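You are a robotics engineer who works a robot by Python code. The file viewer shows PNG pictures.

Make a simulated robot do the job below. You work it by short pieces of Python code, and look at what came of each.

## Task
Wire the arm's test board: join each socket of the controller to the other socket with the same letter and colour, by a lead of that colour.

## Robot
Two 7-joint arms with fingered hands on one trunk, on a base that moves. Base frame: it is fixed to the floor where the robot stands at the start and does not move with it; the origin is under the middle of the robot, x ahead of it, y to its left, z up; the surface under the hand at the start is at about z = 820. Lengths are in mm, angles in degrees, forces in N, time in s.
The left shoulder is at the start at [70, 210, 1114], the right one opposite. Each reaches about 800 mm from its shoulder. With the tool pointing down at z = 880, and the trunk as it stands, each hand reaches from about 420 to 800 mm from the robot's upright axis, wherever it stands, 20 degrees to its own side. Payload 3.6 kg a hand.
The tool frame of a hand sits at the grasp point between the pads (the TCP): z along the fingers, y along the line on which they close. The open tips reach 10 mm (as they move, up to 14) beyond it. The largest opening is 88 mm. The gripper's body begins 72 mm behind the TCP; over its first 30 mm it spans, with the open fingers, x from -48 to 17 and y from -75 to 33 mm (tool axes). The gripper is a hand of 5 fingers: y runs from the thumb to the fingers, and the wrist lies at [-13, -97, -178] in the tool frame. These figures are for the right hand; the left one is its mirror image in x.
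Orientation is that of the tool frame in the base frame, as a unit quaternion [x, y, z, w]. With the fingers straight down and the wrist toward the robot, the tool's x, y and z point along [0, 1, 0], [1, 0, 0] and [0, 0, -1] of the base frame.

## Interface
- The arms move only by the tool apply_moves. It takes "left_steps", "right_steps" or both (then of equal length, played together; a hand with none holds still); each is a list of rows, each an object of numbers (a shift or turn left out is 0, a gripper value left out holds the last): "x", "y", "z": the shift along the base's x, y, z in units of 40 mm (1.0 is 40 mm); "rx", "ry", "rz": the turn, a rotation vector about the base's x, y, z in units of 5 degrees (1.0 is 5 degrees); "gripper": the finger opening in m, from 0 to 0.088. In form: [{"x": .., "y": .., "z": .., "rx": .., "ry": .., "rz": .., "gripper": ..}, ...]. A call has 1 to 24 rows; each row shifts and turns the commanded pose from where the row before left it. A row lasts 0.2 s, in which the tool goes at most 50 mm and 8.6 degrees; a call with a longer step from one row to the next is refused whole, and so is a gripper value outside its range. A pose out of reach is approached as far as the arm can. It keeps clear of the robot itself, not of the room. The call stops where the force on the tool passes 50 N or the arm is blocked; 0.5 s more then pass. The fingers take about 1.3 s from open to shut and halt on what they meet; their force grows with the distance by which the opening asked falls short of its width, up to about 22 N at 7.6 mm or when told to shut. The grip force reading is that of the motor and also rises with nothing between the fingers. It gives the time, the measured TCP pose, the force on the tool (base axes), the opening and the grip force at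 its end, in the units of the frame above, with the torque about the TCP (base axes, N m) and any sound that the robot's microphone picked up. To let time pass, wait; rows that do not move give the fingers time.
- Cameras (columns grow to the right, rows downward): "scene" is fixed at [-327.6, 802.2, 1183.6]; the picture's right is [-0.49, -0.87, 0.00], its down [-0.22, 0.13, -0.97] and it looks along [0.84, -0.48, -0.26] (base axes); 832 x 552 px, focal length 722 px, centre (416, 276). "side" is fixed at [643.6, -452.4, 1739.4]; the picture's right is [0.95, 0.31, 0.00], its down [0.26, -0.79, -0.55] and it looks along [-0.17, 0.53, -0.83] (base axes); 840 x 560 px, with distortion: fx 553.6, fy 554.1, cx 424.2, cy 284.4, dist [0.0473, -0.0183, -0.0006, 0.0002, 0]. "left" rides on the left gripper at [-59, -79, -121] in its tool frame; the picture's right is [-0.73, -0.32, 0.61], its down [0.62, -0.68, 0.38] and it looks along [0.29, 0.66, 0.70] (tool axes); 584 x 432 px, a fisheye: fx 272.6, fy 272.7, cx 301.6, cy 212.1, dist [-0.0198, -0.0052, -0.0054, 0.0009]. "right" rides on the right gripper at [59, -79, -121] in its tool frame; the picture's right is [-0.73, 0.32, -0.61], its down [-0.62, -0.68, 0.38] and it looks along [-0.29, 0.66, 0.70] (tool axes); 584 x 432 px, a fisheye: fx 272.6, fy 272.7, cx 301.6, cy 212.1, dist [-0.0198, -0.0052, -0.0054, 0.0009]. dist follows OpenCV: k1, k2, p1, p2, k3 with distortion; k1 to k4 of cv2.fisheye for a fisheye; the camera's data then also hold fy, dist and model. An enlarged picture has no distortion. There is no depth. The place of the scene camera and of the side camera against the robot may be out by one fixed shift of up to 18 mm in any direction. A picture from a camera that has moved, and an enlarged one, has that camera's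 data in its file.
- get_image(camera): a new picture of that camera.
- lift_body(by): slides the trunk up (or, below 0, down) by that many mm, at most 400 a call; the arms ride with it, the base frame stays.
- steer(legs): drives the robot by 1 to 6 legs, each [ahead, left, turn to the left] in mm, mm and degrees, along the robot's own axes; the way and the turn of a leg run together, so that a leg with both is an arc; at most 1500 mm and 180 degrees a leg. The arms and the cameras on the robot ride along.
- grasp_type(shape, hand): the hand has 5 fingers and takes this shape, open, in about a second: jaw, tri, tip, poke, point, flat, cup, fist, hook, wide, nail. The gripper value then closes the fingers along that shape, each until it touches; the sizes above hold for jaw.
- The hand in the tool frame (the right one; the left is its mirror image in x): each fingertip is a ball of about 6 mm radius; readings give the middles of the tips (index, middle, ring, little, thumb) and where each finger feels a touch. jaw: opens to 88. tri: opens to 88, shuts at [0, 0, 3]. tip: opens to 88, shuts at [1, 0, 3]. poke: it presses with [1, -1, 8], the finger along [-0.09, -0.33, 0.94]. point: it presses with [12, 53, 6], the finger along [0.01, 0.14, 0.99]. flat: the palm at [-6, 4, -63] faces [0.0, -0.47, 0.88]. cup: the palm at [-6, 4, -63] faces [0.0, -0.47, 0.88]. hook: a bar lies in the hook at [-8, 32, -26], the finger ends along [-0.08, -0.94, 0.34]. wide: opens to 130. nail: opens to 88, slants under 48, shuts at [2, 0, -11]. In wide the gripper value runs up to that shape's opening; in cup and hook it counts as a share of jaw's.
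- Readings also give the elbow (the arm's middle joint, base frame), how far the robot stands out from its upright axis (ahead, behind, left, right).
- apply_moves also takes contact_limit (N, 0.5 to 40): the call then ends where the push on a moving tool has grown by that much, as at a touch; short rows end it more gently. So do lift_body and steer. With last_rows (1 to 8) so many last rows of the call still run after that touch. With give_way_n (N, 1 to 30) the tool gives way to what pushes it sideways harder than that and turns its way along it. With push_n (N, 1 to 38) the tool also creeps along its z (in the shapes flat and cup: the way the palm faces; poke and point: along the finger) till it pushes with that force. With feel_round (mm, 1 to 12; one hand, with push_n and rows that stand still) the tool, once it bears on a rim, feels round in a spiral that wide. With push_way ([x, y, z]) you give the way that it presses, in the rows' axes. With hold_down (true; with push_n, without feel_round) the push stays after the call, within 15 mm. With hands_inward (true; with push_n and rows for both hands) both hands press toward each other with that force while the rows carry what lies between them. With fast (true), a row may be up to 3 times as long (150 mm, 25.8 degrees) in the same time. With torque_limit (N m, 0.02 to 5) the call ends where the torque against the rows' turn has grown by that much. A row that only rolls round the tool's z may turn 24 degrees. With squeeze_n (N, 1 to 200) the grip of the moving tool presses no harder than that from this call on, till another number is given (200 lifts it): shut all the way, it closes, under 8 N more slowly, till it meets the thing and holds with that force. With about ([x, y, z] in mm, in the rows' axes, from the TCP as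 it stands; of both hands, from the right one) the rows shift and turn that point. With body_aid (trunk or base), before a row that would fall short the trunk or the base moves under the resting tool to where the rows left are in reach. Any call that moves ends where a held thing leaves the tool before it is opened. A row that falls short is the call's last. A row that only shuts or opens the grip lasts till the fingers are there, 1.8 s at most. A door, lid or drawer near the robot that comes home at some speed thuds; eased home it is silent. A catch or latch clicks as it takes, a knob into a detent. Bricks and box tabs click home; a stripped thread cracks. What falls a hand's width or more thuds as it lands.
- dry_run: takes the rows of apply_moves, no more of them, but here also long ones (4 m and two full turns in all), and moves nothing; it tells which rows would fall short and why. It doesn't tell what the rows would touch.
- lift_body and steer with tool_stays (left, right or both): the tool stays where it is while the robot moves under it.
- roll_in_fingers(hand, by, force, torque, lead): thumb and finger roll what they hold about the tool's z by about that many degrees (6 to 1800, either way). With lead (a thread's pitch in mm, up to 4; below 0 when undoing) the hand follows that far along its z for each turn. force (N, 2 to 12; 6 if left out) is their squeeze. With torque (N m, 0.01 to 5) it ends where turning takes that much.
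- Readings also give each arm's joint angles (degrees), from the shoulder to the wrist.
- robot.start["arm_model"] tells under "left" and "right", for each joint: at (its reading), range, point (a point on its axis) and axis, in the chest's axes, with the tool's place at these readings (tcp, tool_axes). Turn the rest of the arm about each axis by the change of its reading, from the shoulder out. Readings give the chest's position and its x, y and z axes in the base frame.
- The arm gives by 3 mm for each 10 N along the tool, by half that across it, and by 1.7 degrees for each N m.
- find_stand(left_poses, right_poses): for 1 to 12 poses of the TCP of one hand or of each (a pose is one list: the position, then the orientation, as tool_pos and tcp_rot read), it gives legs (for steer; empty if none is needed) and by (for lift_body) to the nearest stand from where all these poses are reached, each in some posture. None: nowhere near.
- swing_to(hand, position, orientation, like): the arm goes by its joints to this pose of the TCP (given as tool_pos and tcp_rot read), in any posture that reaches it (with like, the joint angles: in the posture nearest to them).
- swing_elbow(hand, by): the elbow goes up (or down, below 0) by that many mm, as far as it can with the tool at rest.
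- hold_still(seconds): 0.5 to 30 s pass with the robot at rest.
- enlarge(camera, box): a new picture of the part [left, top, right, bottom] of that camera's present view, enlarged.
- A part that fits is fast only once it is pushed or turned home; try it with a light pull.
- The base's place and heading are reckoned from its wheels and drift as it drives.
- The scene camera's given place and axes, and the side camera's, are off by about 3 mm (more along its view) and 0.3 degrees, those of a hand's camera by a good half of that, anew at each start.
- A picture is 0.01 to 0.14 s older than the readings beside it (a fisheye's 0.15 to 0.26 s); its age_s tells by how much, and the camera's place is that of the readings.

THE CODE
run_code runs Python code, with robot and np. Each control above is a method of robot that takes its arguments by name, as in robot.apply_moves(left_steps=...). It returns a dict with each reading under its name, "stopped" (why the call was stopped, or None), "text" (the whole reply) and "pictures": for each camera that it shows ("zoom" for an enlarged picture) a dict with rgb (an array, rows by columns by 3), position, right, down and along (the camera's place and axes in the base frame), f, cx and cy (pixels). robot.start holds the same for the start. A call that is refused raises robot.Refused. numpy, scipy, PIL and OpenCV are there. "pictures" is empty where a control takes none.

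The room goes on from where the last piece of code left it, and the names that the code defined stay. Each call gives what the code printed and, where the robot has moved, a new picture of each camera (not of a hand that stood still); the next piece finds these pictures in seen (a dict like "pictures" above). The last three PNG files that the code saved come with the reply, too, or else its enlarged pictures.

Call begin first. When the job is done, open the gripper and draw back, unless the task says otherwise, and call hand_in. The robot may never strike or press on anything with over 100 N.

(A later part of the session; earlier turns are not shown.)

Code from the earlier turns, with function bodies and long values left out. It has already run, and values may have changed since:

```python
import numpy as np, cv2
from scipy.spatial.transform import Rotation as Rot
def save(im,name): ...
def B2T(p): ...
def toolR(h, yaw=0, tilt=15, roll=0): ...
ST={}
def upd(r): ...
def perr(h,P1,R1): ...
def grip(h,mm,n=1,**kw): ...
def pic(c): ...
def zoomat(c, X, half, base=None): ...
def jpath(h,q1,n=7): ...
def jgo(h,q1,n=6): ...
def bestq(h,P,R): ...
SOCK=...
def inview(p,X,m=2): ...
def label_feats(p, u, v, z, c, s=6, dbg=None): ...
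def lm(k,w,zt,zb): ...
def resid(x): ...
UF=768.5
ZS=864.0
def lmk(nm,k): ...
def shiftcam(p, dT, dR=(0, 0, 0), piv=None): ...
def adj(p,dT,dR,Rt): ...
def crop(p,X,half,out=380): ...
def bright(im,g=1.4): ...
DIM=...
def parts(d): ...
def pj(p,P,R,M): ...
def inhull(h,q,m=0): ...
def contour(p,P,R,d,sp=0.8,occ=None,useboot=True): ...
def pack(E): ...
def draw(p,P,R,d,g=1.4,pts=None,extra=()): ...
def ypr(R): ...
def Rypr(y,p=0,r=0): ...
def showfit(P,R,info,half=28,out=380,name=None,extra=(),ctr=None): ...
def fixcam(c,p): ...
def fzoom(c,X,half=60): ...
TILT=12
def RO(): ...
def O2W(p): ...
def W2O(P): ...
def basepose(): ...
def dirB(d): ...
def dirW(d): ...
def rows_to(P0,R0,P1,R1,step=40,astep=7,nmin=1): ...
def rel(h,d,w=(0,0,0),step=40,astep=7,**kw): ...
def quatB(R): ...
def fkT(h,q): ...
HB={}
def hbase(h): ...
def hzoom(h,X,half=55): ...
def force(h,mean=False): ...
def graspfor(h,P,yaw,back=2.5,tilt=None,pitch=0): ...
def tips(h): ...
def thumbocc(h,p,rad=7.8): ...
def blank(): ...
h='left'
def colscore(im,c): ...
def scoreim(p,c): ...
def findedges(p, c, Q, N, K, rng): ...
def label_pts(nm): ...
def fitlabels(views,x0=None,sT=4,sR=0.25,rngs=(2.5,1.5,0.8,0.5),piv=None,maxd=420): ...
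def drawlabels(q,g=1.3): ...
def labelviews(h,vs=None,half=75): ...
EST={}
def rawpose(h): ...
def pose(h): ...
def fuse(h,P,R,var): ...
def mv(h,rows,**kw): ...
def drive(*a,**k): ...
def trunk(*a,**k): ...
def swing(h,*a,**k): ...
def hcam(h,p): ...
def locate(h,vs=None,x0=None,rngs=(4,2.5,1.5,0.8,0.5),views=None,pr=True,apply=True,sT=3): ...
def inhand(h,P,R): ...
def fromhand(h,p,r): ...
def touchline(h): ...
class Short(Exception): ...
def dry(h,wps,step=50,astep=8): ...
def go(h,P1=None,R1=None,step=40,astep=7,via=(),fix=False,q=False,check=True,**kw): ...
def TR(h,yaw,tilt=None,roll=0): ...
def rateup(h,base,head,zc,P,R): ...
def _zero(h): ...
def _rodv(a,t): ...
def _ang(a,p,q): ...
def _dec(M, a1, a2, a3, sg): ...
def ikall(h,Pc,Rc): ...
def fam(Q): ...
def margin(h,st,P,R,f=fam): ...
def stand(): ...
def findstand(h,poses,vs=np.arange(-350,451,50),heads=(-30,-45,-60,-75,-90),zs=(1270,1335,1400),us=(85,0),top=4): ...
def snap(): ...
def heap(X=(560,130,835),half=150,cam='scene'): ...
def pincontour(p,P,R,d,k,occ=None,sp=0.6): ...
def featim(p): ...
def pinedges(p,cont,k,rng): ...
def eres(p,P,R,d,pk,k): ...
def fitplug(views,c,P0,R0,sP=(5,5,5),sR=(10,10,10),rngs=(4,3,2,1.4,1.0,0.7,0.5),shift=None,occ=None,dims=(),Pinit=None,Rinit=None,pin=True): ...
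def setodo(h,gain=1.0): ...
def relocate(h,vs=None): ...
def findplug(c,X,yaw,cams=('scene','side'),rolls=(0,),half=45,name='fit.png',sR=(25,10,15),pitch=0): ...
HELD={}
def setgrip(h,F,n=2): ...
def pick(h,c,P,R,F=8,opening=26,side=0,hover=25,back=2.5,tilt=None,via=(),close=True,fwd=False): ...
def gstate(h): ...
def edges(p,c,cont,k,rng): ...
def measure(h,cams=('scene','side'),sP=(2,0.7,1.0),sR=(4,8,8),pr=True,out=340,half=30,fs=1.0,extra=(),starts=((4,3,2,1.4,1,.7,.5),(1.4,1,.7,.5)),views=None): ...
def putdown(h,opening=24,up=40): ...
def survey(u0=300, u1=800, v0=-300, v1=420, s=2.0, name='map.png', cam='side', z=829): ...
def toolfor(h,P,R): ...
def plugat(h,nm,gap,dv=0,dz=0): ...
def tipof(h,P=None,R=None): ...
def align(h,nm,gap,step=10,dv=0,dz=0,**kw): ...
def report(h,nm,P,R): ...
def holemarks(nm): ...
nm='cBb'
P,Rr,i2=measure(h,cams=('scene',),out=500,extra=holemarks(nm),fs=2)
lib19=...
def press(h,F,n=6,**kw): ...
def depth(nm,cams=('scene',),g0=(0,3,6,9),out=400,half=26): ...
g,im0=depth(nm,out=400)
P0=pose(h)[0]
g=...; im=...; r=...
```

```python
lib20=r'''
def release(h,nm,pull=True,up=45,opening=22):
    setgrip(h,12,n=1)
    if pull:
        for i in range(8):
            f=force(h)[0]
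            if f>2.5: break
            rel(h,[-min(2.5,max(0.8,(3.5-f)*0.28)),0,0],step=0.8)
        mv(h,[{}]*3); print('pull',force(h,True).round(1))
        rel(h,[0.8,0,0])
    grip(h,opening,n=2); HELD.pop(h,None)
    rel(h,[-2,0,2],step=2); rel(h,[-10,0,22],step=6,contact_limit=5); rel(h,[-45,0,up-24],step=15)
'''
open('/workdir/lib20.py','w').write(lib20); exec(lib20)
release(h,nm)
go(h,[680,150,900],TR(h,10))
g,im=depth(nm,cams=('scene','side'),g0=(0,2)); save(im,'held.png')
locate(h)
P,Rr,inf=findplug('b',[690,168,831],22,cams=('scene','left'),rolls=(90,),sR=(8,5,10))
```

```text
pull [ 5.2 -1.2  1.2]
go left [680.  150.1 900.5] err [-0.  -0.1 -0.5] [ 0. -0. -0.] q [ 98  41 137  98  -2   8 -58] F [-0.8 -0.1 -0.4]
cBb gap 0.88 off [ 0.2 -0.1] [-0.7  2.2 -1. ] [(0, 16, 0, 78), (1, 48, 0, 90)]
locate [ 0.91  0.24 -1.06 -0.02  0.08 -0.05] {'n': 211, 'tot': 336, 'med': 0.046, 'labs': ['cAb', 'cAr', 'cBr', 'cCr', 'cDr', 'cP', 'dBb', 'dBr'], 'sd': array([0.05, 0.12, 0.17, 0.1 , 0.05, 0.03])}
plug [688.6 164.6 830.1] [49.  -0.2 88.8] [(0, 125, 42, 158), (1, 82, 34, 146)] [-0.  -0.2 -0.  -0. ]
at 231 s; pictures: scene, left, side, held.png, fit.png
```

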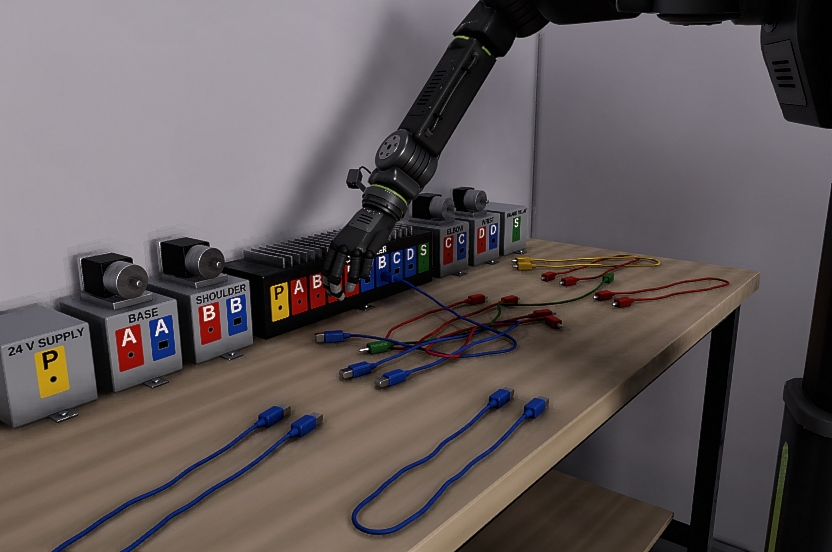

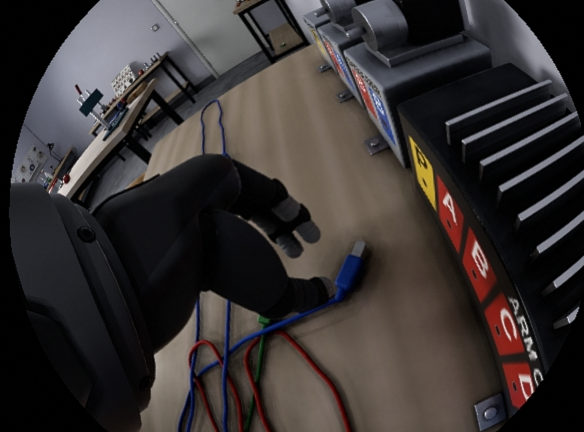

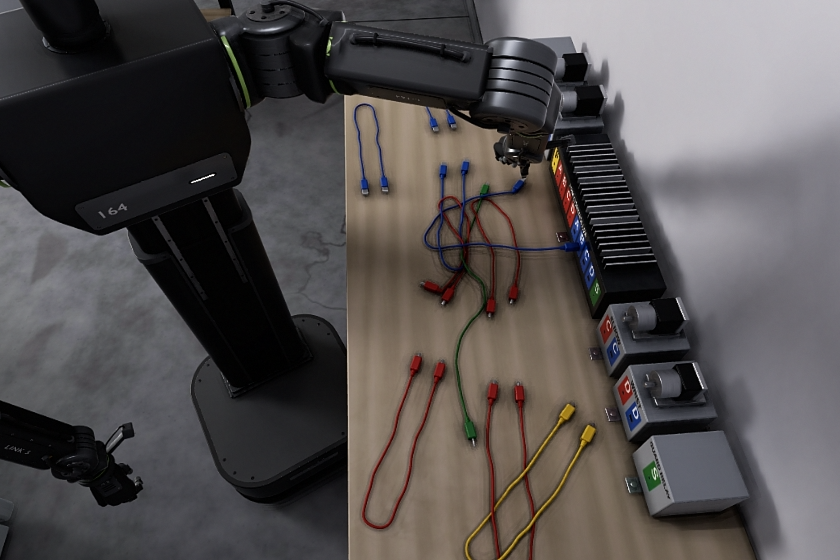

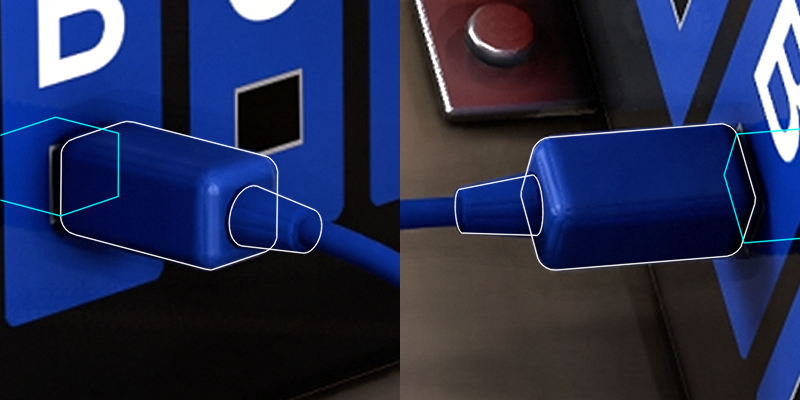

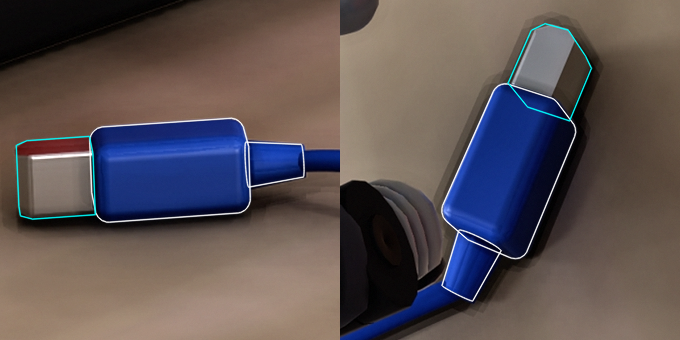

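```python
lib21=r'''
ZP=830.6
def graspfor(h,P,yaw,back=3.5,tilt=None,pitch=0,roll=0):
    tilt=TILT if tilt is None else tilt
    R=toolR(h,yaw,tilt+pitch,roll); Rp=Rypr(yaw,pitch,roll)
    return np.asarray(P,float)+Rp@np.array([-back,0,4.5]), R
def pick(h,c,P,R,F=10,opening=26,side=0,hover=24,back=3.5,tilt=None,via=(),close=True,roll=0,zc=None):
    yaw,pit,rol=ypr(R); pit=pit if abs(pit)>5 else 0; P=np.array(P,float)
    P[2]=zc if zc is not None else (ZP+(0.7 if abs(abs(rol)-90)<30 else 0))
    kw=dict(back=back,tilt=tilt,pitch=pit,roll=roll)
    G,RG=graspfor(h,P,yaw,**kw); lat=Rypr(yaw)[:,1]; G=G+side*lat
    if abs(ST[h+'_gripper_width']-opening)>3: grip(h,opening)
    go(h,G+[0,0,hover],RG,via=via,q=True)
    p=hzoom(h,P,50)
    P2,R2,inf=fitplug([p],c,P,R,sP=(5,5,0.3),sR=(2,2,4),shift=[0.01],occ=[thumbocc(h,p)],rngs=(6,4,3,2,1.2,.7))
    ims=[showfit(P2,R2,inf,half=30,out=300)]
    print('hover fit',(P2-P).round(1),ypr(R2).round(1),inf['n'])
    if not inf['n'] or inf['n'][0][1]<30: save(ims[0],'fit.png'); raise Short('poor hover fit')
    G,RG=graspfor(h,[P2[0],P2[1],P[2]],ypr(R2)[0],**kw); G=G+side*lat
    go(h,G+[0,0,14],RG,step=15,q=True,check=False)
    r=go(h,G+[0,0,5],RG,step=3,q=True,check=False,contact_limit=3)
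    if r['stopped']: save(ims[0],'fit.png'); raise Short('touched early')
    P0=pose(h)[0]; onTable=P[2]<ZP+2.5
    r=rel(h,[0,0,-10 if onTable else -4.5],step=1,contact_limit=2)
    print('touch z',pose(h)[0][2].round(1),touchline(h))
    if r['stopped'] and pose(h)[0][2]>max(G[2],ZP+4.5)+3.5: save(ims[0],'fit.png'); raise Short('touched early')
    if r['stopped'] and onTable and not roll and not pit: EST[h]=[np.array([P0[0],P0[1],ZP+4.5]),RG,0.3]
    p=hzoom(h,P,50)
    P3,R3,inf=fitplug([p],c,[P2[0],P2[1],P[2]],R2,sP=(4,4,0.3),sR=(2,2,3),shift=[0.01],occ=[thumbocc(h,p)],rngs=(4,3,2,1.2,.7,.5))
    ims.append(showfit(P3,R3,inf,half=30,out=300)); save(np.hstack(ims),'fit.png')
    G2,RG=graspfor(h,P3,ypr(R3)[0],**kw); G2=G2+0.5*side*lat; G2[2]=pose(h)[0][2]+(0.6 if r['stopped'] else 0)
    print('low fit',(G2-pose(h)[0]).round(1),inf['n'])
    if np.linalg.norm(G2-pose(h)[0])>6: raise Short('low fit off')
    go(h,G2,RG,q=True,check=False)
    p,r_=inhand(h,P3,R3); p[1]=-0.5*(1 if h=='left' else 1)
    HELD[h]=dict(c=c,ih=(p,r_))
    if close: setgrip(h,F); gstate(h)
    return ims
_mv0=mv
def mv(h,rows,**kw):
    import io,contextlib
    b=io.StringIO()
    with contextlib.redirect_stdout(b): r=_mv0(h,rows,**kw)
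    t=b.getvalue().replace('the force on the tool changed by as much as was asked','touch'); 
    for l in t.splitlines(): print(l.split('; the commanded')[0])
    return r
'''
open('/workdir/lib21.py','w').write(lib21); exec(lib21)
pick(h,'b',P,Rr,F=10)
rel(h,[0,0,25],step=6)
go(h,[665,250,870],TR(h,25),step=12)
print(dry(h,[([665,250,860],TR(h,25,roll=-50))]))
P,Rr,inf=measure(h,cams=('scene',)); save(inf['im'],'held.png')
```

```text
hover fit [ 0.1 -0.  -0.4] [47.8  0.2 91.4] [(0, 92, 54, 124)]
STOPPED: stopped in row 7 (left hand): touch
touch z 837.2 ['left_touch: [-, [10.8, 17.2, 9.8], -, -, -]']
low fit [-0.3 -0.8  0.6] [(0, 108, 56, 145)]
t 239.9 w 9.3 F 9.7 [[-7.0, 10.9, 3.1], [7.9, 10.8, 3.2], [-0.7, -11.0, 2.4]] ['[[-7.2, 7.6, 3.5], [7.3, 6.8, 3.4], -, -, [0.6, -6.2, 1.9]]']
go left [665.1 249.8 869.6] err [-0.1  0.2  0.4] [-0.1  0.1  0.1] q [ 80  50 140  84  38  19 -87] F [0.7 0.3 0.5]
every row is in reach [7 rows]
held [667.9 251.3 864. ] [25.9 -0.4 92. ] | in hand [ 3.1  0.1 -5.6] [ 1.1 -0.5 92. ] [(0, 82, 46, 119), (1, 71, 40, 149)] sd [0.1 0.5 0.3 1.  0.3 0.2] [ 0.2 -0.6]
at 244 s; pictures: scene, left, side, fit.png, held.png
```

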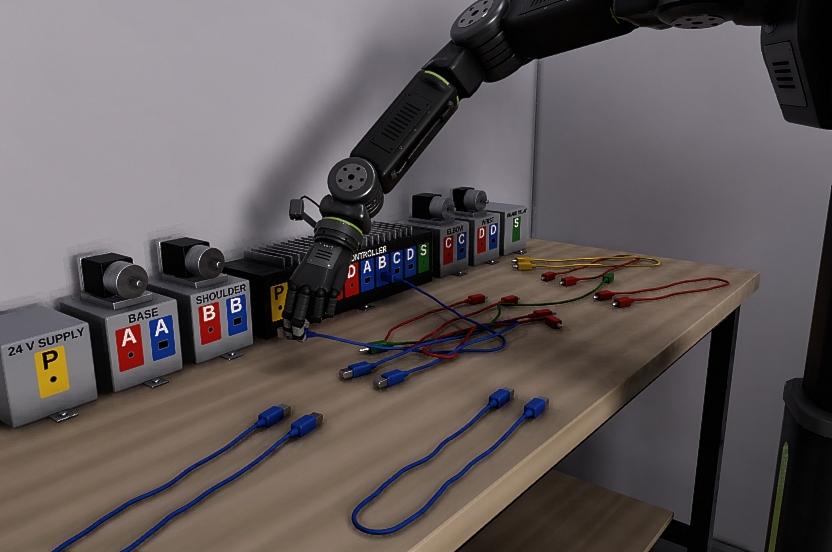

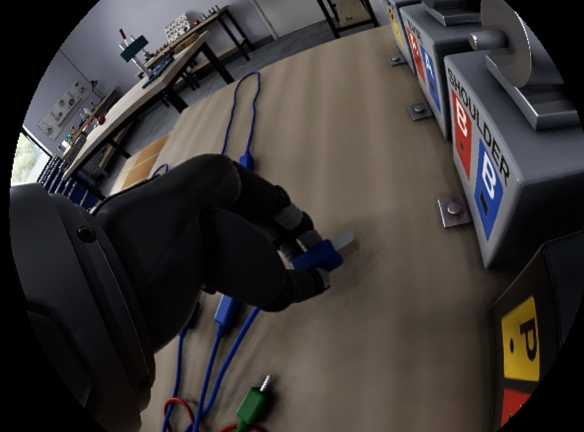

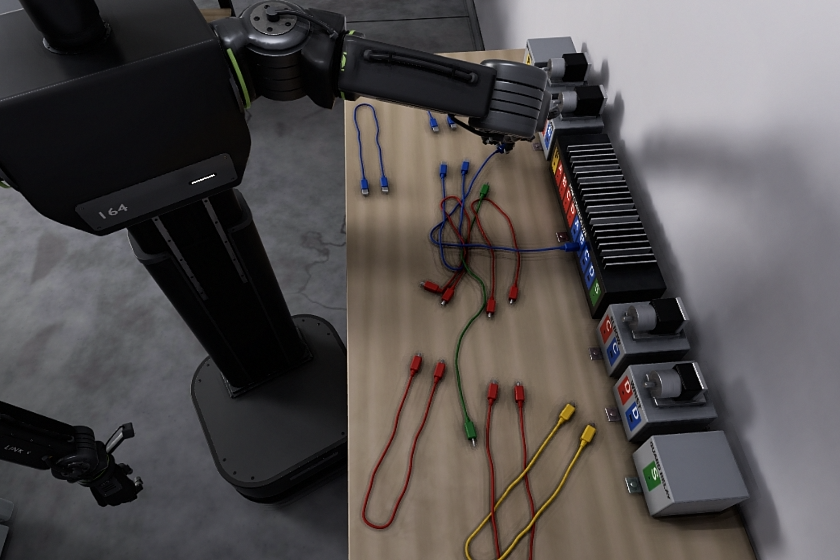

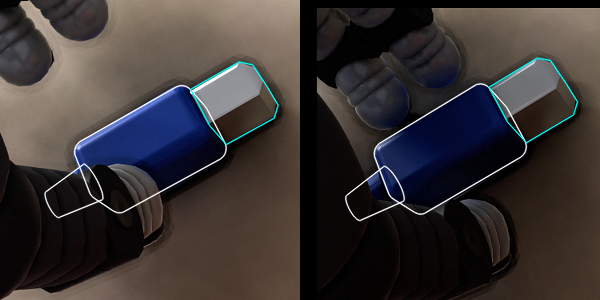

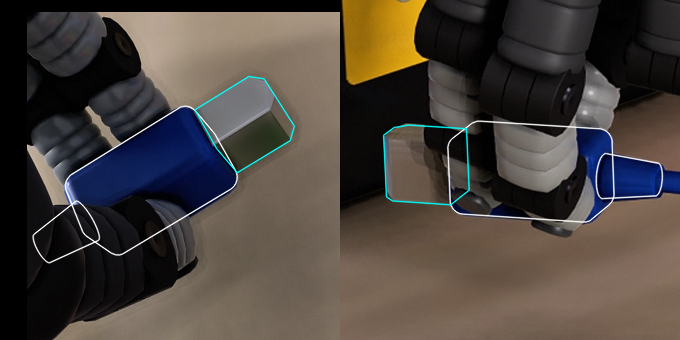

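```python
def tipover(h,P,yaw,roll=-55):
    go(h,[P[0],P[1],858],TR(h,yaw,roll=roll),step=10,astep=5)
    r=rel(h,[0,0,-24],step=1.2,contact_limit=2); print(pose(h)[0],touchline(h))
    X=pose(h)[0]; X[2]=835
    ims=[bright(crop(fzoom('scene',X,45),X,35,340)['rgb'])]
    mv(h,[{'z':3.5/40,'gripper':0.020},{},{}]); HELD.pop(h,None)
    ims.append(bright(crop(fzoom('scene',X,45),X,35,340)['rgb']))
    lat=Rypr(yaw)[:,1]*(-np.sign(roll))
    rel(h,lat*12+[0,0,3],step=2.5); rel(h,lat*10+[0,0,25],step=6)
    ims.append(bright(crop(fzoom('scene',X,45),X,35,340)['rgb']))
    save(np.hstack(ims),'tip.png'); return X
X=tipover(h,[665,250],25)
go(h,[650,250,890],TR(h,20))
P,Rr,inf=findplug('b',[X[0]+3,X[1],831],25,cams=('scene','left'),rolls=(0,90),sR=(10,5,10))
```

```text
go left [664.7 250.  858. ] err [0.3 0.  0. ] [-0.1 -0.  -0.1] q [ 161   88   80   76   89   46 -161] F [-1.  -0.1 -0.6]
STOPPED: stopped in row 12 (left hand): touch
[664.61 251.19 846.63] ['left_touch: [[-8.0, 6.4, 3.1], [7.2, 6.1, 3.3], -, -, [-0.6, -8.0, 2.1]]']
go left [649.9 249.3 890.1] err [ 0.1  0.7 -0.1] [ 0.1 -0.   0.1] q [  86   48  135   94   60   13 -114] F [ 0.7 -0.2 -0.6]
plug [678.  245.4 830.5] [ 41.8   0.1 -12.2] [(0, 120, 37, 155), (1, 41, 22, 153)] [ 0.3  0.3  0.  -0.2]
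at 256 s; pictures: scene, left, side, tip.png, fit.png
```

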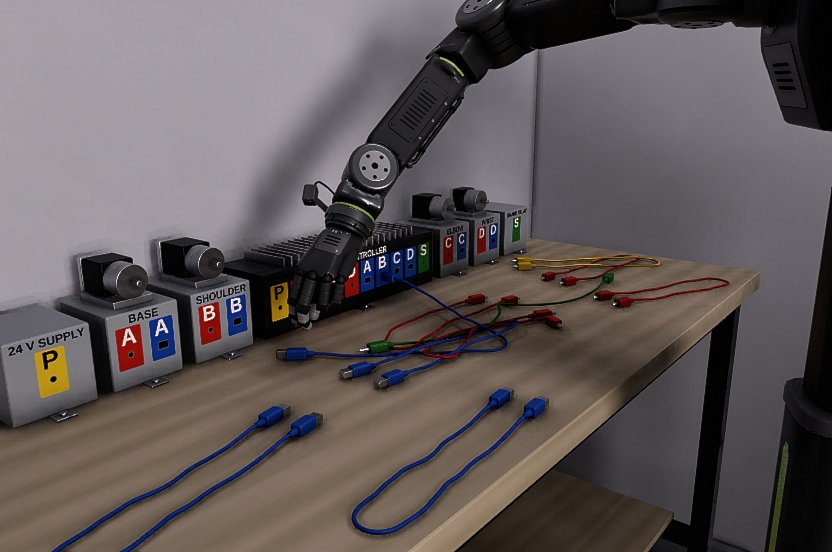

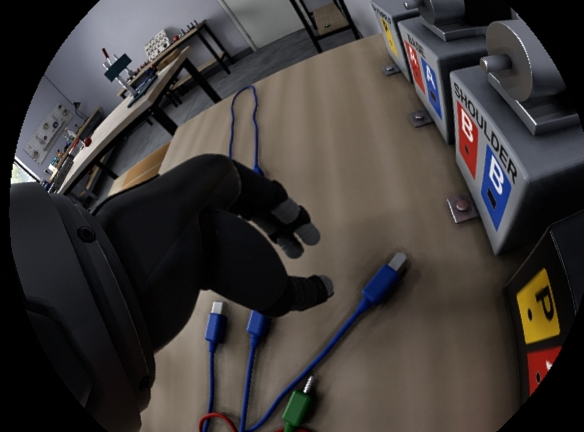

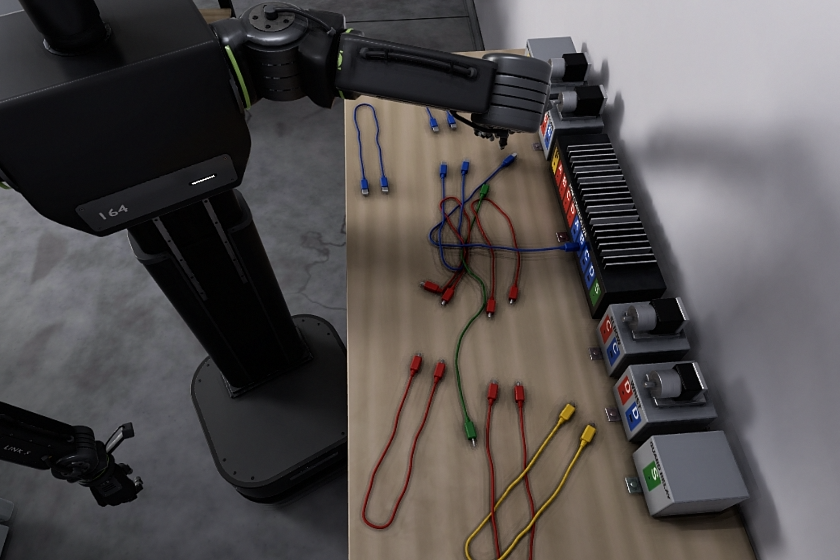

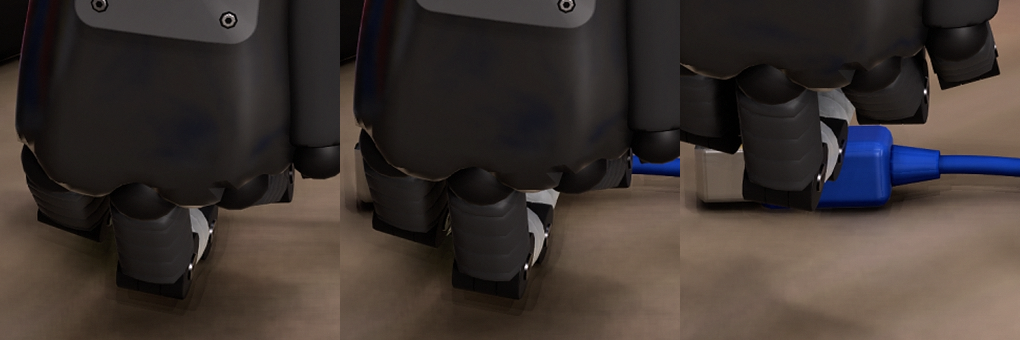

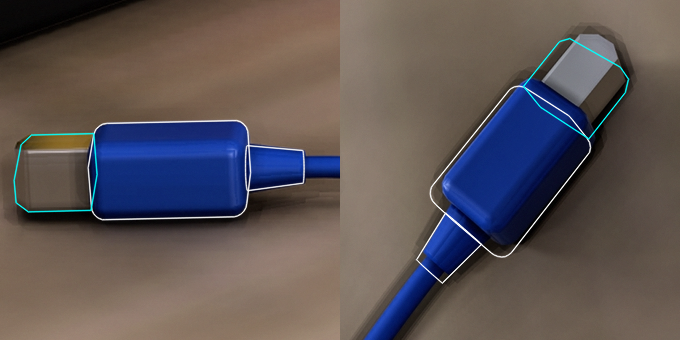

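```python
P,Rr,inf=findplug('b',[678,245,831],42,cams=('scene','left'),rolls=(90,),sR=(5,5,10),name='f0.png')
pick(h,'b',P,Rr,F=8)
rel(h,[0,0,20],step=6)
go(h,[675,275,860],TR(h,15),step=12)
go(h,[675,275,856],TR(h,15,roll=45),step=10,astep=5)
x_,r_,Pj=fkT(h,ST['left_joint angles']); print('elbow',Pj[3],'wrist',Pj[5],'cam',B2T(hbase(h)['position']))
blank()
```

```text
plug [679.5 246.  831.1] [42.   0.2 88.4] [(0, 123, 41, 155), (1, 108, 36, 154)] [-1.1 -0.4 -0.3  0.5]
hover fit [-1.5 -1.5 -0.7] [40.1 -0.1 91.5] [(0, 89, 56, 119)]
STOPPED: stopped in row 7 (left hand): touch
touch z 837.4 []
low fit [0.7 0.7 0.6] [(0, 97, 55, 137)]
t 264.5 w 9.5 F 7.7 [[-7.6, 11.2, 4.0], [8.1, 11.2, 2.5], [0.0, -10.5, 2.1]] ['[[-7.3, 7.8, 2.9], [7.9, 7.6, 4.3], -, -, [-0.4, -6.4, 2.5]]']
go left [674.8 274.9 860.4] err [ 0.2  0.1 -0.4] [-0.   0.  -0.1] q [  75   53  143   82   58   14 -114] F [-0.1  0.   0. ]
go left [674.7 274.7 856.4] err [ 0.3  0.3 -0.4] [-0.2 -0.   0.2] q [ 31  23 118  53  40  58 -56] F [ 0.5 -0.4  0.2]
elbow [ 458.79  -56.25 1053.2 ] wrist [674.53  80.   909.76] cam [743.84 138.97 893.11]
at 270 s; pictures: scene, left, side, f0.png, fit.png, blank.png
```

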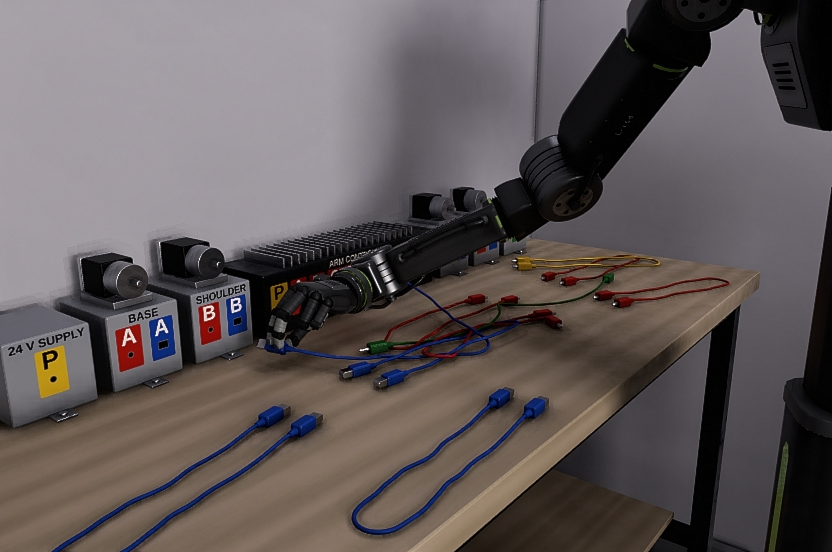

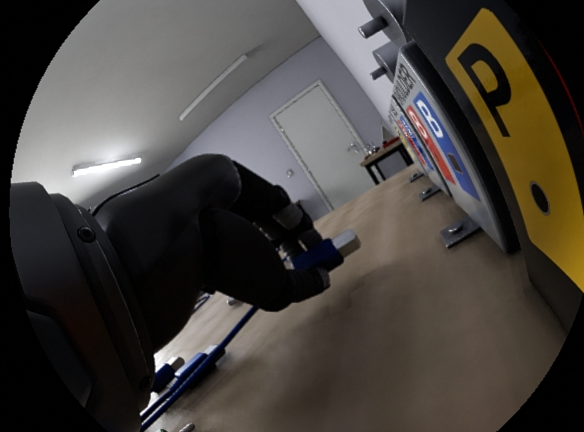

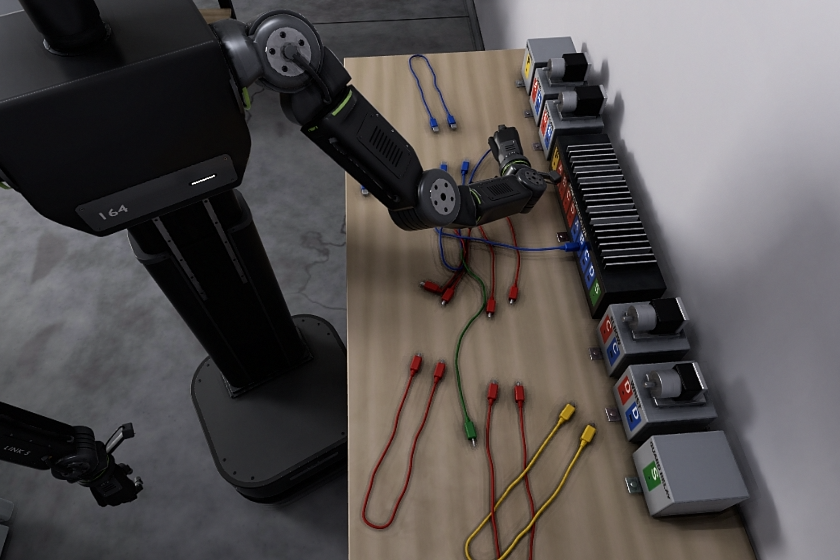

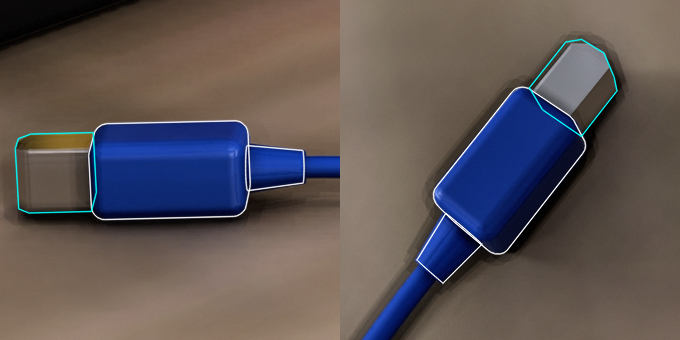

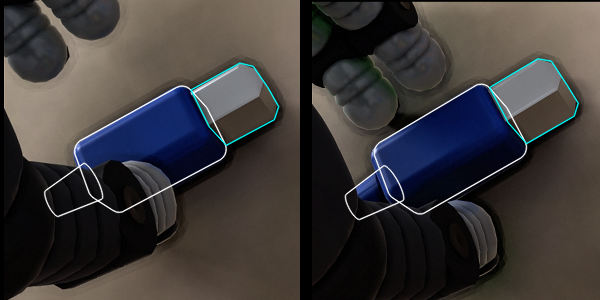

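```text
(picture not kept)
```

```python
rel(h,[-35,0,0],step=8)
r=rel(h,[0,0,-26],step=1.2,contact_limit=2); print(pose(h)[0],touchline(h),force(h))
X=pose(h)[0]; X[2]=833
def shot(): return bright(crop(fzoom('scene',X,45),X,35,340)['rgb'])
ims=[shot(),bright(crop(hzoom(h,X,50),X,35,340)['rgb'])]
lat=Rypr(15)[:,1]
rows=rows_to(np.zeros(3),np.eye(3),-lat*5+[0,0,2.5],np.eye(3),nmin=2); rows[0]['gripper']=0.015; rows[1]['gripper']=0.022
mv(h,rows+[{},{}]); HELD.pop(h,None)
ims+=[shot(),bright(crop(hzoom(h,X,50),X,35,340)['rgb'])]
save(np.hstack(ims),'tip.png')
```

```text
STOPPED: stopped in row 17 (left hand): touch
[638.38 273.03 840.63] ['left_touch: [[-7.9, 7.0, 3.6], [6.5, 5.5, 4.6], -, -, [-1.0, -7.8, 4.2]]'] [0.43 0.25 0.8 ]
at 276 s; pictures: scene, left, side, tip.png
```

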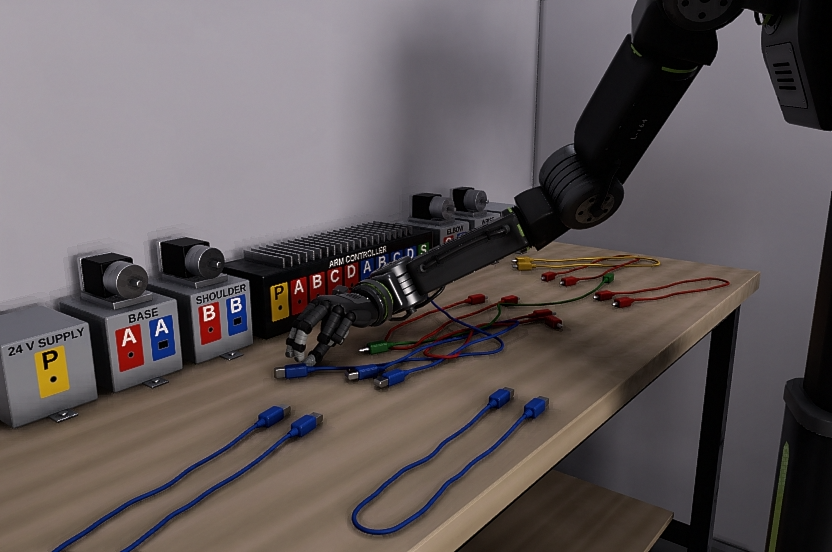

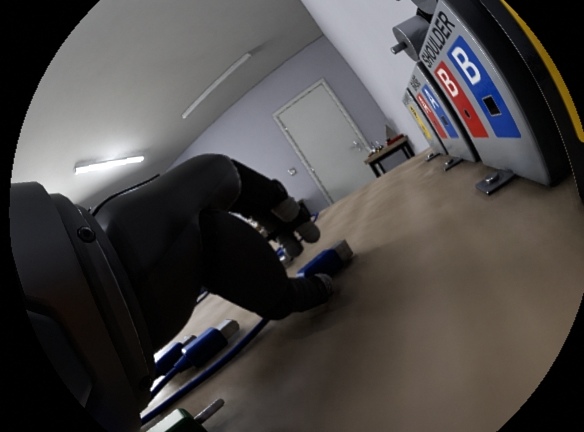

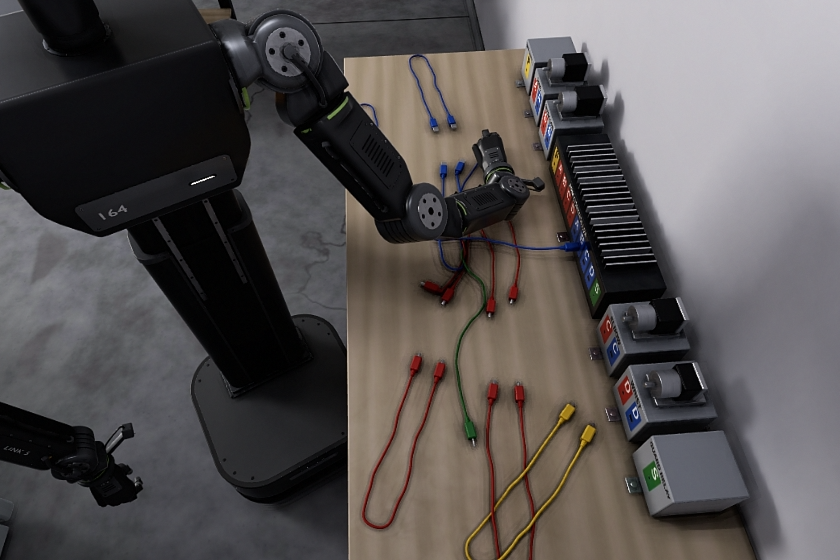

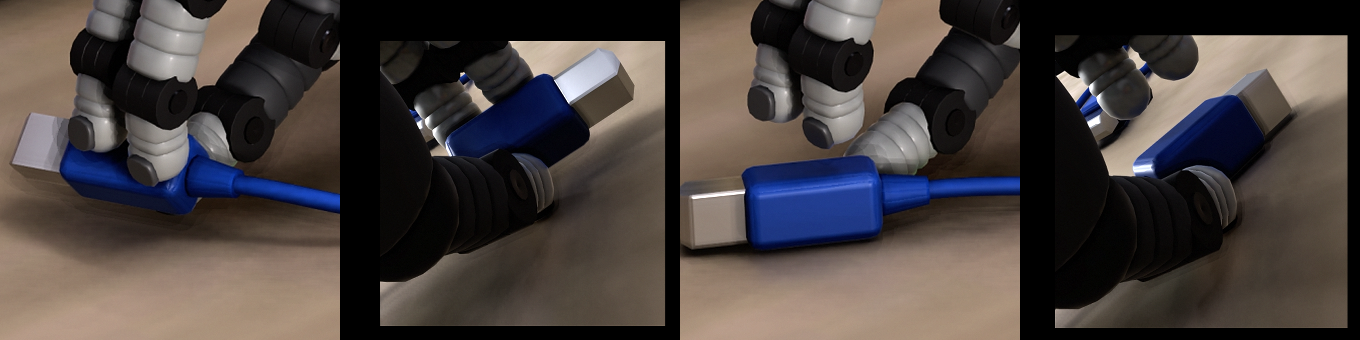

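```python
lib22=r'''
def camclear(h,P,R):
    c=P+R@HB[h]['position']; top=925 if -175<c[1]<215 else 975
    return max(UF-c[0],c[2]-top)
def checkpath(h,wps):
    P,R=pose(h); worst=1e9
    for P1,R1 in wps:
        P1=P if P1 is None else np.asarray(P1,float); R1=R if R1 is None else R1; w=Rot.from_matrix(R1@R.T).as_rotvec()
        for t in np.linspace(0,1,12)[1:]:
            Pt=P+(P1-P)*t; Rt=Rot.from_rotvec(w*t).as_matrix()@R; worst=min(worst,camclear(h,Pt,Rt))
        P,R=P1,R1
    return worst
_go0=go
def go(h,P1=None,R1=None,via=(),camok=False,**kw):
    hbase(h); w=checkpath(h,list(via)+[(P1,R1)])
    if w<(18 if camok else 35): raise Short('camera clearance %.0f'%w)
    return _go0(h,P1,R1,via=via,**kw)
'''
open('/workdir/lib22.py','w').write(lib22); exec(lib22)
rel(h,[0,-4,30],step=6)
go(h,[630,275,885],TR(h,15))
locate(h)
P,Rr,inf=findplug('b',[640,280,831],25,cams=('scene','left'),rolls=(90,),sR=(5,5,10),name='f0.png')
```

```text
go left [630.6 274.6 884. ] err [-0.6  0.4  1. ] [-0.   0.   0.2] q [  97   60  137   96   48   -2 -118] F [-0.6  0.   0.6]
locate [ 0.72  0.86 -0.78  0.05  0.12 -0.13] {'n': 83, 'tot': 116, 'med': 0.034, 'labs': ['dAb', 'dBb', 'dBr'], 'sd': array([0.31, 0.19, 0.37, 0.12, 0.1 , 0.09])}
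plug [637.4 284.6 829.9] [54.  0. 89.] [(0, 120, 38, 157), (1, 83, 36, 129)] [ 0.1 -0.1  0.1  0. ]
at 280 s; pictures: scene, left, side, f0.png
```

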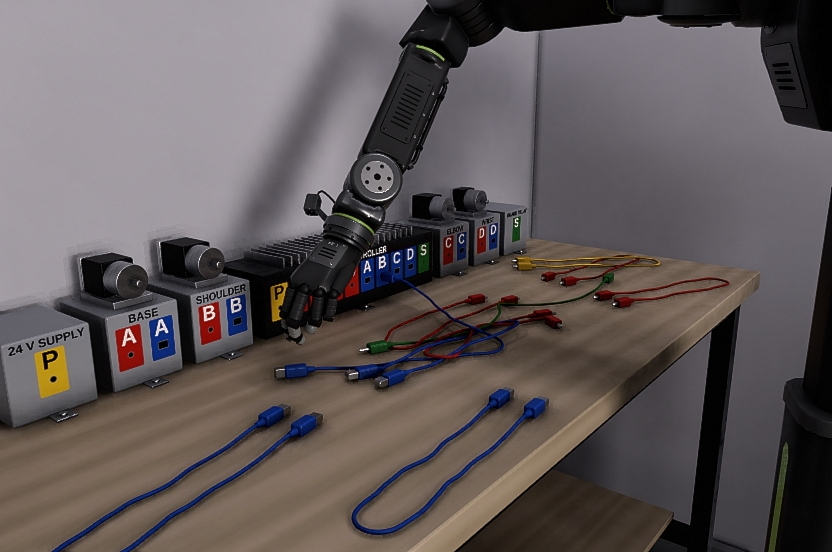

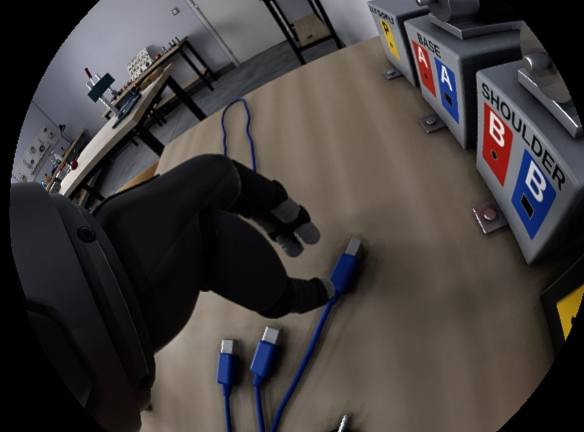

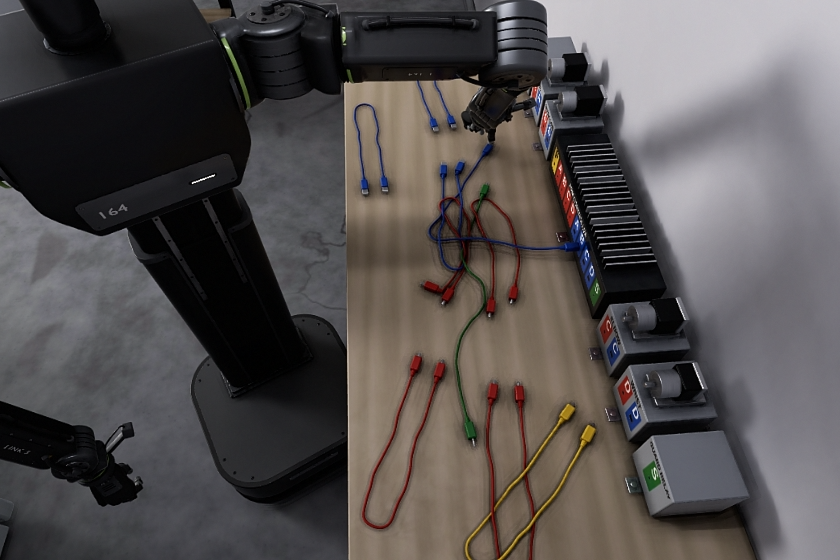

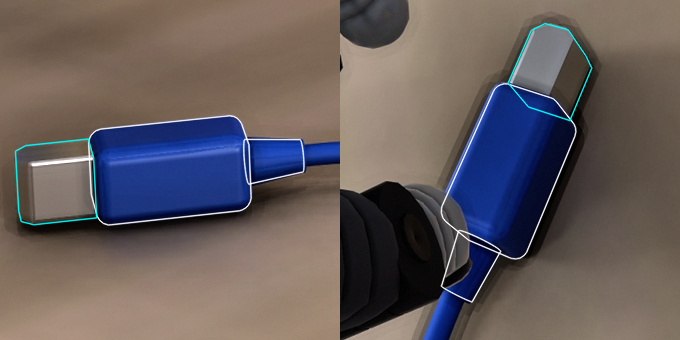

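```python
def fingerroll(h,P,yaw,tyaw,sgn=-1,dist=17,F=2.5):
    Rt=TR(h,tyaw); cp=np.array([10.5 if h=='left' else -10.5,17.2,10.0])
    if abs(ST[h+'_gripper_width']-26)>3: grip(h,26)
    lat=Rypr(yaw)[:,1]*sgn; T=np.array([P[0],P[1],838.6])-Rt@cp+lat*0.5
    go(h,T+[0,0,6],Rt,step=15)
    r=rel(h,[0,0,-10],step=1,contact_limit=2); print(pose(h)[0]-T,touchline(h))
    X=np.array([P[0],P[1],833])+lat*6
    shot=lambda: bright(crop(fzoom('scene',X,45),X,35,300)['rgb'])
    ims=[shot()]
    for i in range(3):
        rel(h,lat*dist/3,step=0.8,push_n=F,push_way=[0.,0.,-1.]); print((pose(h)[0]-T).round(1),force(h).round(1),touchline(h)); ims.append(shot())
    rel(h,[0,0,25],step=5); ims.append(shot()); save(np.hstack(ims),'tip.png')
fingerroll(h,P,54,15)
```

```text
go left [650.  269.9 856.6] err [ 0.1 -0.  -0. ] [ 0.1  0.1 -0.1] q [  82   57  145   88   52    4 -113] F [-0.  -0.6 -0.2]
STOPPED: stopped in row 9 (left hand): touch
[-2.01 -1.97  0.77] ['left_touch: [-, [11.2, 17.2, 9.4], -, -, -]']
[ 4.7 -4.   1.9] [-0.4  1.3  2. ] ['left_touch: [-, [10.8, 18.6, 10.7], -, -, -]']
[ 8.1 -9.   0.1] [ 0.6 -0.7  3. ] ['left_touch: [-, [10.9, 18.4, 8.2], -, -, -]']
[ 12.5 -13.4  -1.6] [-0.1  0.1 -0.5] []
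at 292 s; pictures: scene, left, side, tip.png
```

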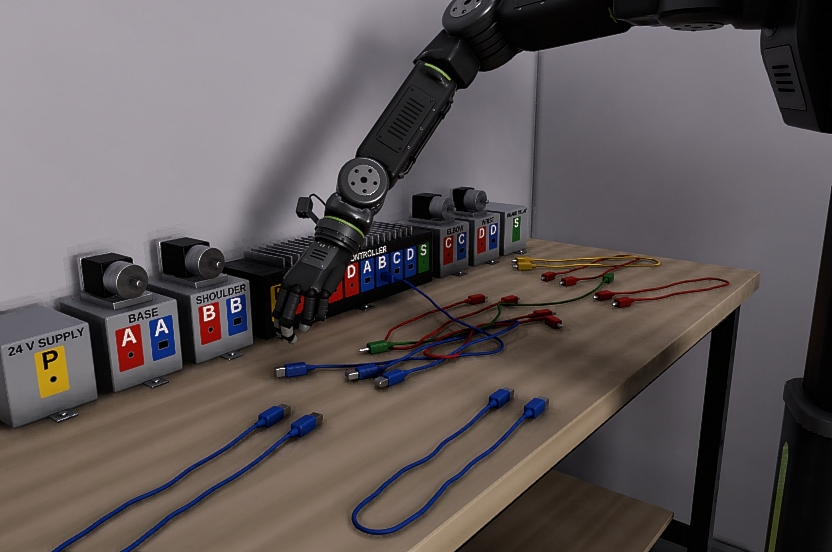

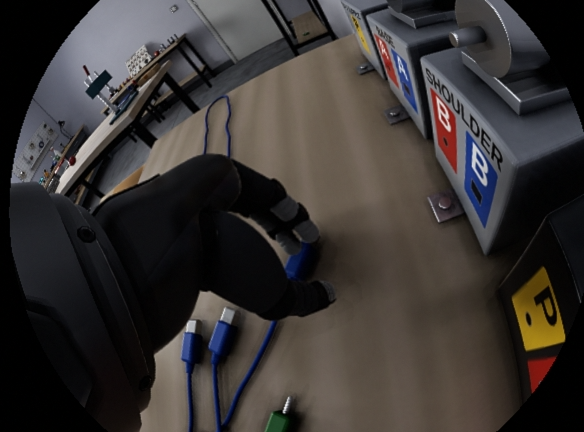

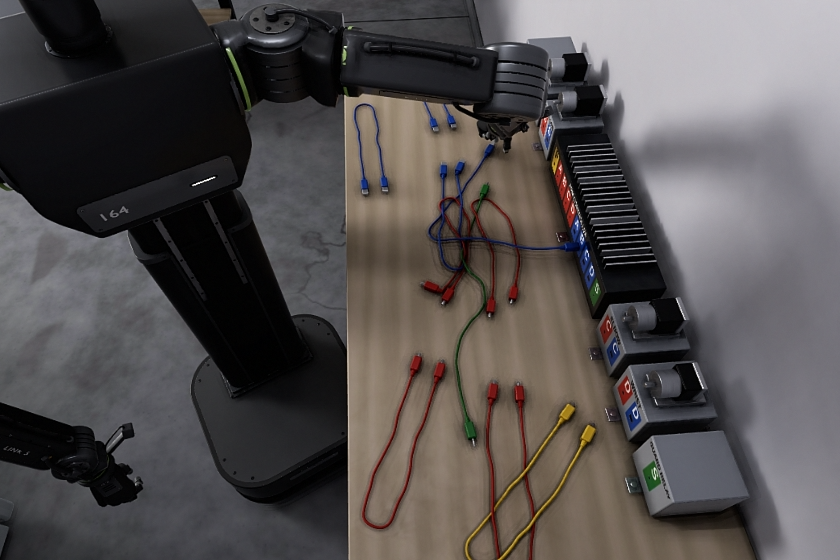

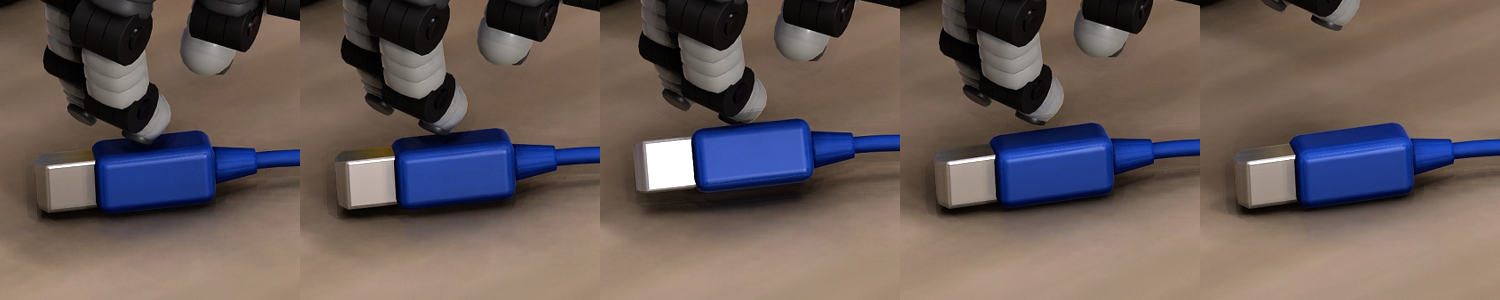

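```python
go(h,[620,285,890],TR(h,15))
locate(h)
P,Rr,inf=findplug('b',[640,282,831],58,cams=('scene','left'),rolls=(90,),sR=(5,5,10),name='f0.png')
upd(robot.grasp_type(shape='poke',hand=h)); print(ST['left_fingertips'])
def pokeroll(h,P,yaw,tyaw,sgn=-1,dist=16,F=2.5,troll=20,off=0.5):
    Rt=TR(h,tyaw,tilt=5,roll=troll); b=np.array(ST[h+'_fingertips'][0])
    lat=Rypr(yaw)[:,1]*sgn; T=np.array([P[0],P[1],838.6+6.2])-Rt@b+lat*off
    go(h,T+[0,0,8],Rt,step=15)
    r=rel(h,[0,0,-12],step=1,contact_limit=2); print(pose(h)[0]-T,touchline(h))
    X=np.array([P[0],P[1],833])+lat*6
    shot=lambda: bright(crop(fzoom('scene',X,45),X,35,300)['rgb'])
    ims=[shot()]
    for i in range(3):
        rel(h,lat*dist/3,step=0.8,push_n=F,push_way=[0.,0.,-1.]); print((pose(h)[0]-T).round(1),force(h).round(1),touchline(h)); ims.append(shot())
    rel(h,[0,0,25],step=5); ims.append(shot()); save(np.hstack(ims),'tip.png')
pokeroll(h,P,ypr(Rr)[0],12)
```

```text
go left [619.3 285.4 890.3] err [ 0.7 -0.4 -0.3] [ 0.  -0.1 -0. ] q [ 104   63  132   98   45   -4 -119] F [ 0.5 -0.5 -0.7]
locate [ 1.65 -0.04  0.07  0.01  0.02  0.06] {'n': 94, 'tot': 201, 'med': 0.031, 'labs': ['dAb', 'dAr', 'dBb', 'dBr', 'dP'], 'sd': array([0.28, 0.15, 0.32, 0.11, 0.09, 0.08])}
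plug [640.7 282.  830.5] [57.6 -0.2 86.5] [(0, 115, 33, 157), (1, 114, 28, 154)] [ 0.1 -0.5  0.1  0.1]
[[-1.6, 4.2, 4.4], [7.5, -2.8, -35.5], [20.8, -5.3, -42.6], [31.7, -7.2, -46.0], [-10.2, 0.9, -33.4]]
go left [640.  275.9 855.2] err [0.2 0.1 0.2] [ 0. -0. -0.] q [ 54  31 134  81  53  28 -92] F [ 0.7 -0.1  0.1]
STOPPED: stopped in row 12 (left hand): touch
[-1.02  2.51 -0.72] ['left_touch: [[-2.4, -0.4, 7.0], -, -, -, -]']
[ 3.5 -0.6 -0.4] [0.2 0.8 2. ] ['left_touch: [[0.7, 0.3, 7.1], -, -, -, -]']
[ 8.7 -4.  -0.8] [-0.6 -0.7  1.5] ['left_touch: [[1.3, 4.8, 8.6], -, -, -, -]']
[13.3 -7.6 -2.6] [-0.1 -0.2  0.8] []
at 305 s; pictures: scene, left, side, f0.png, tip.png
```

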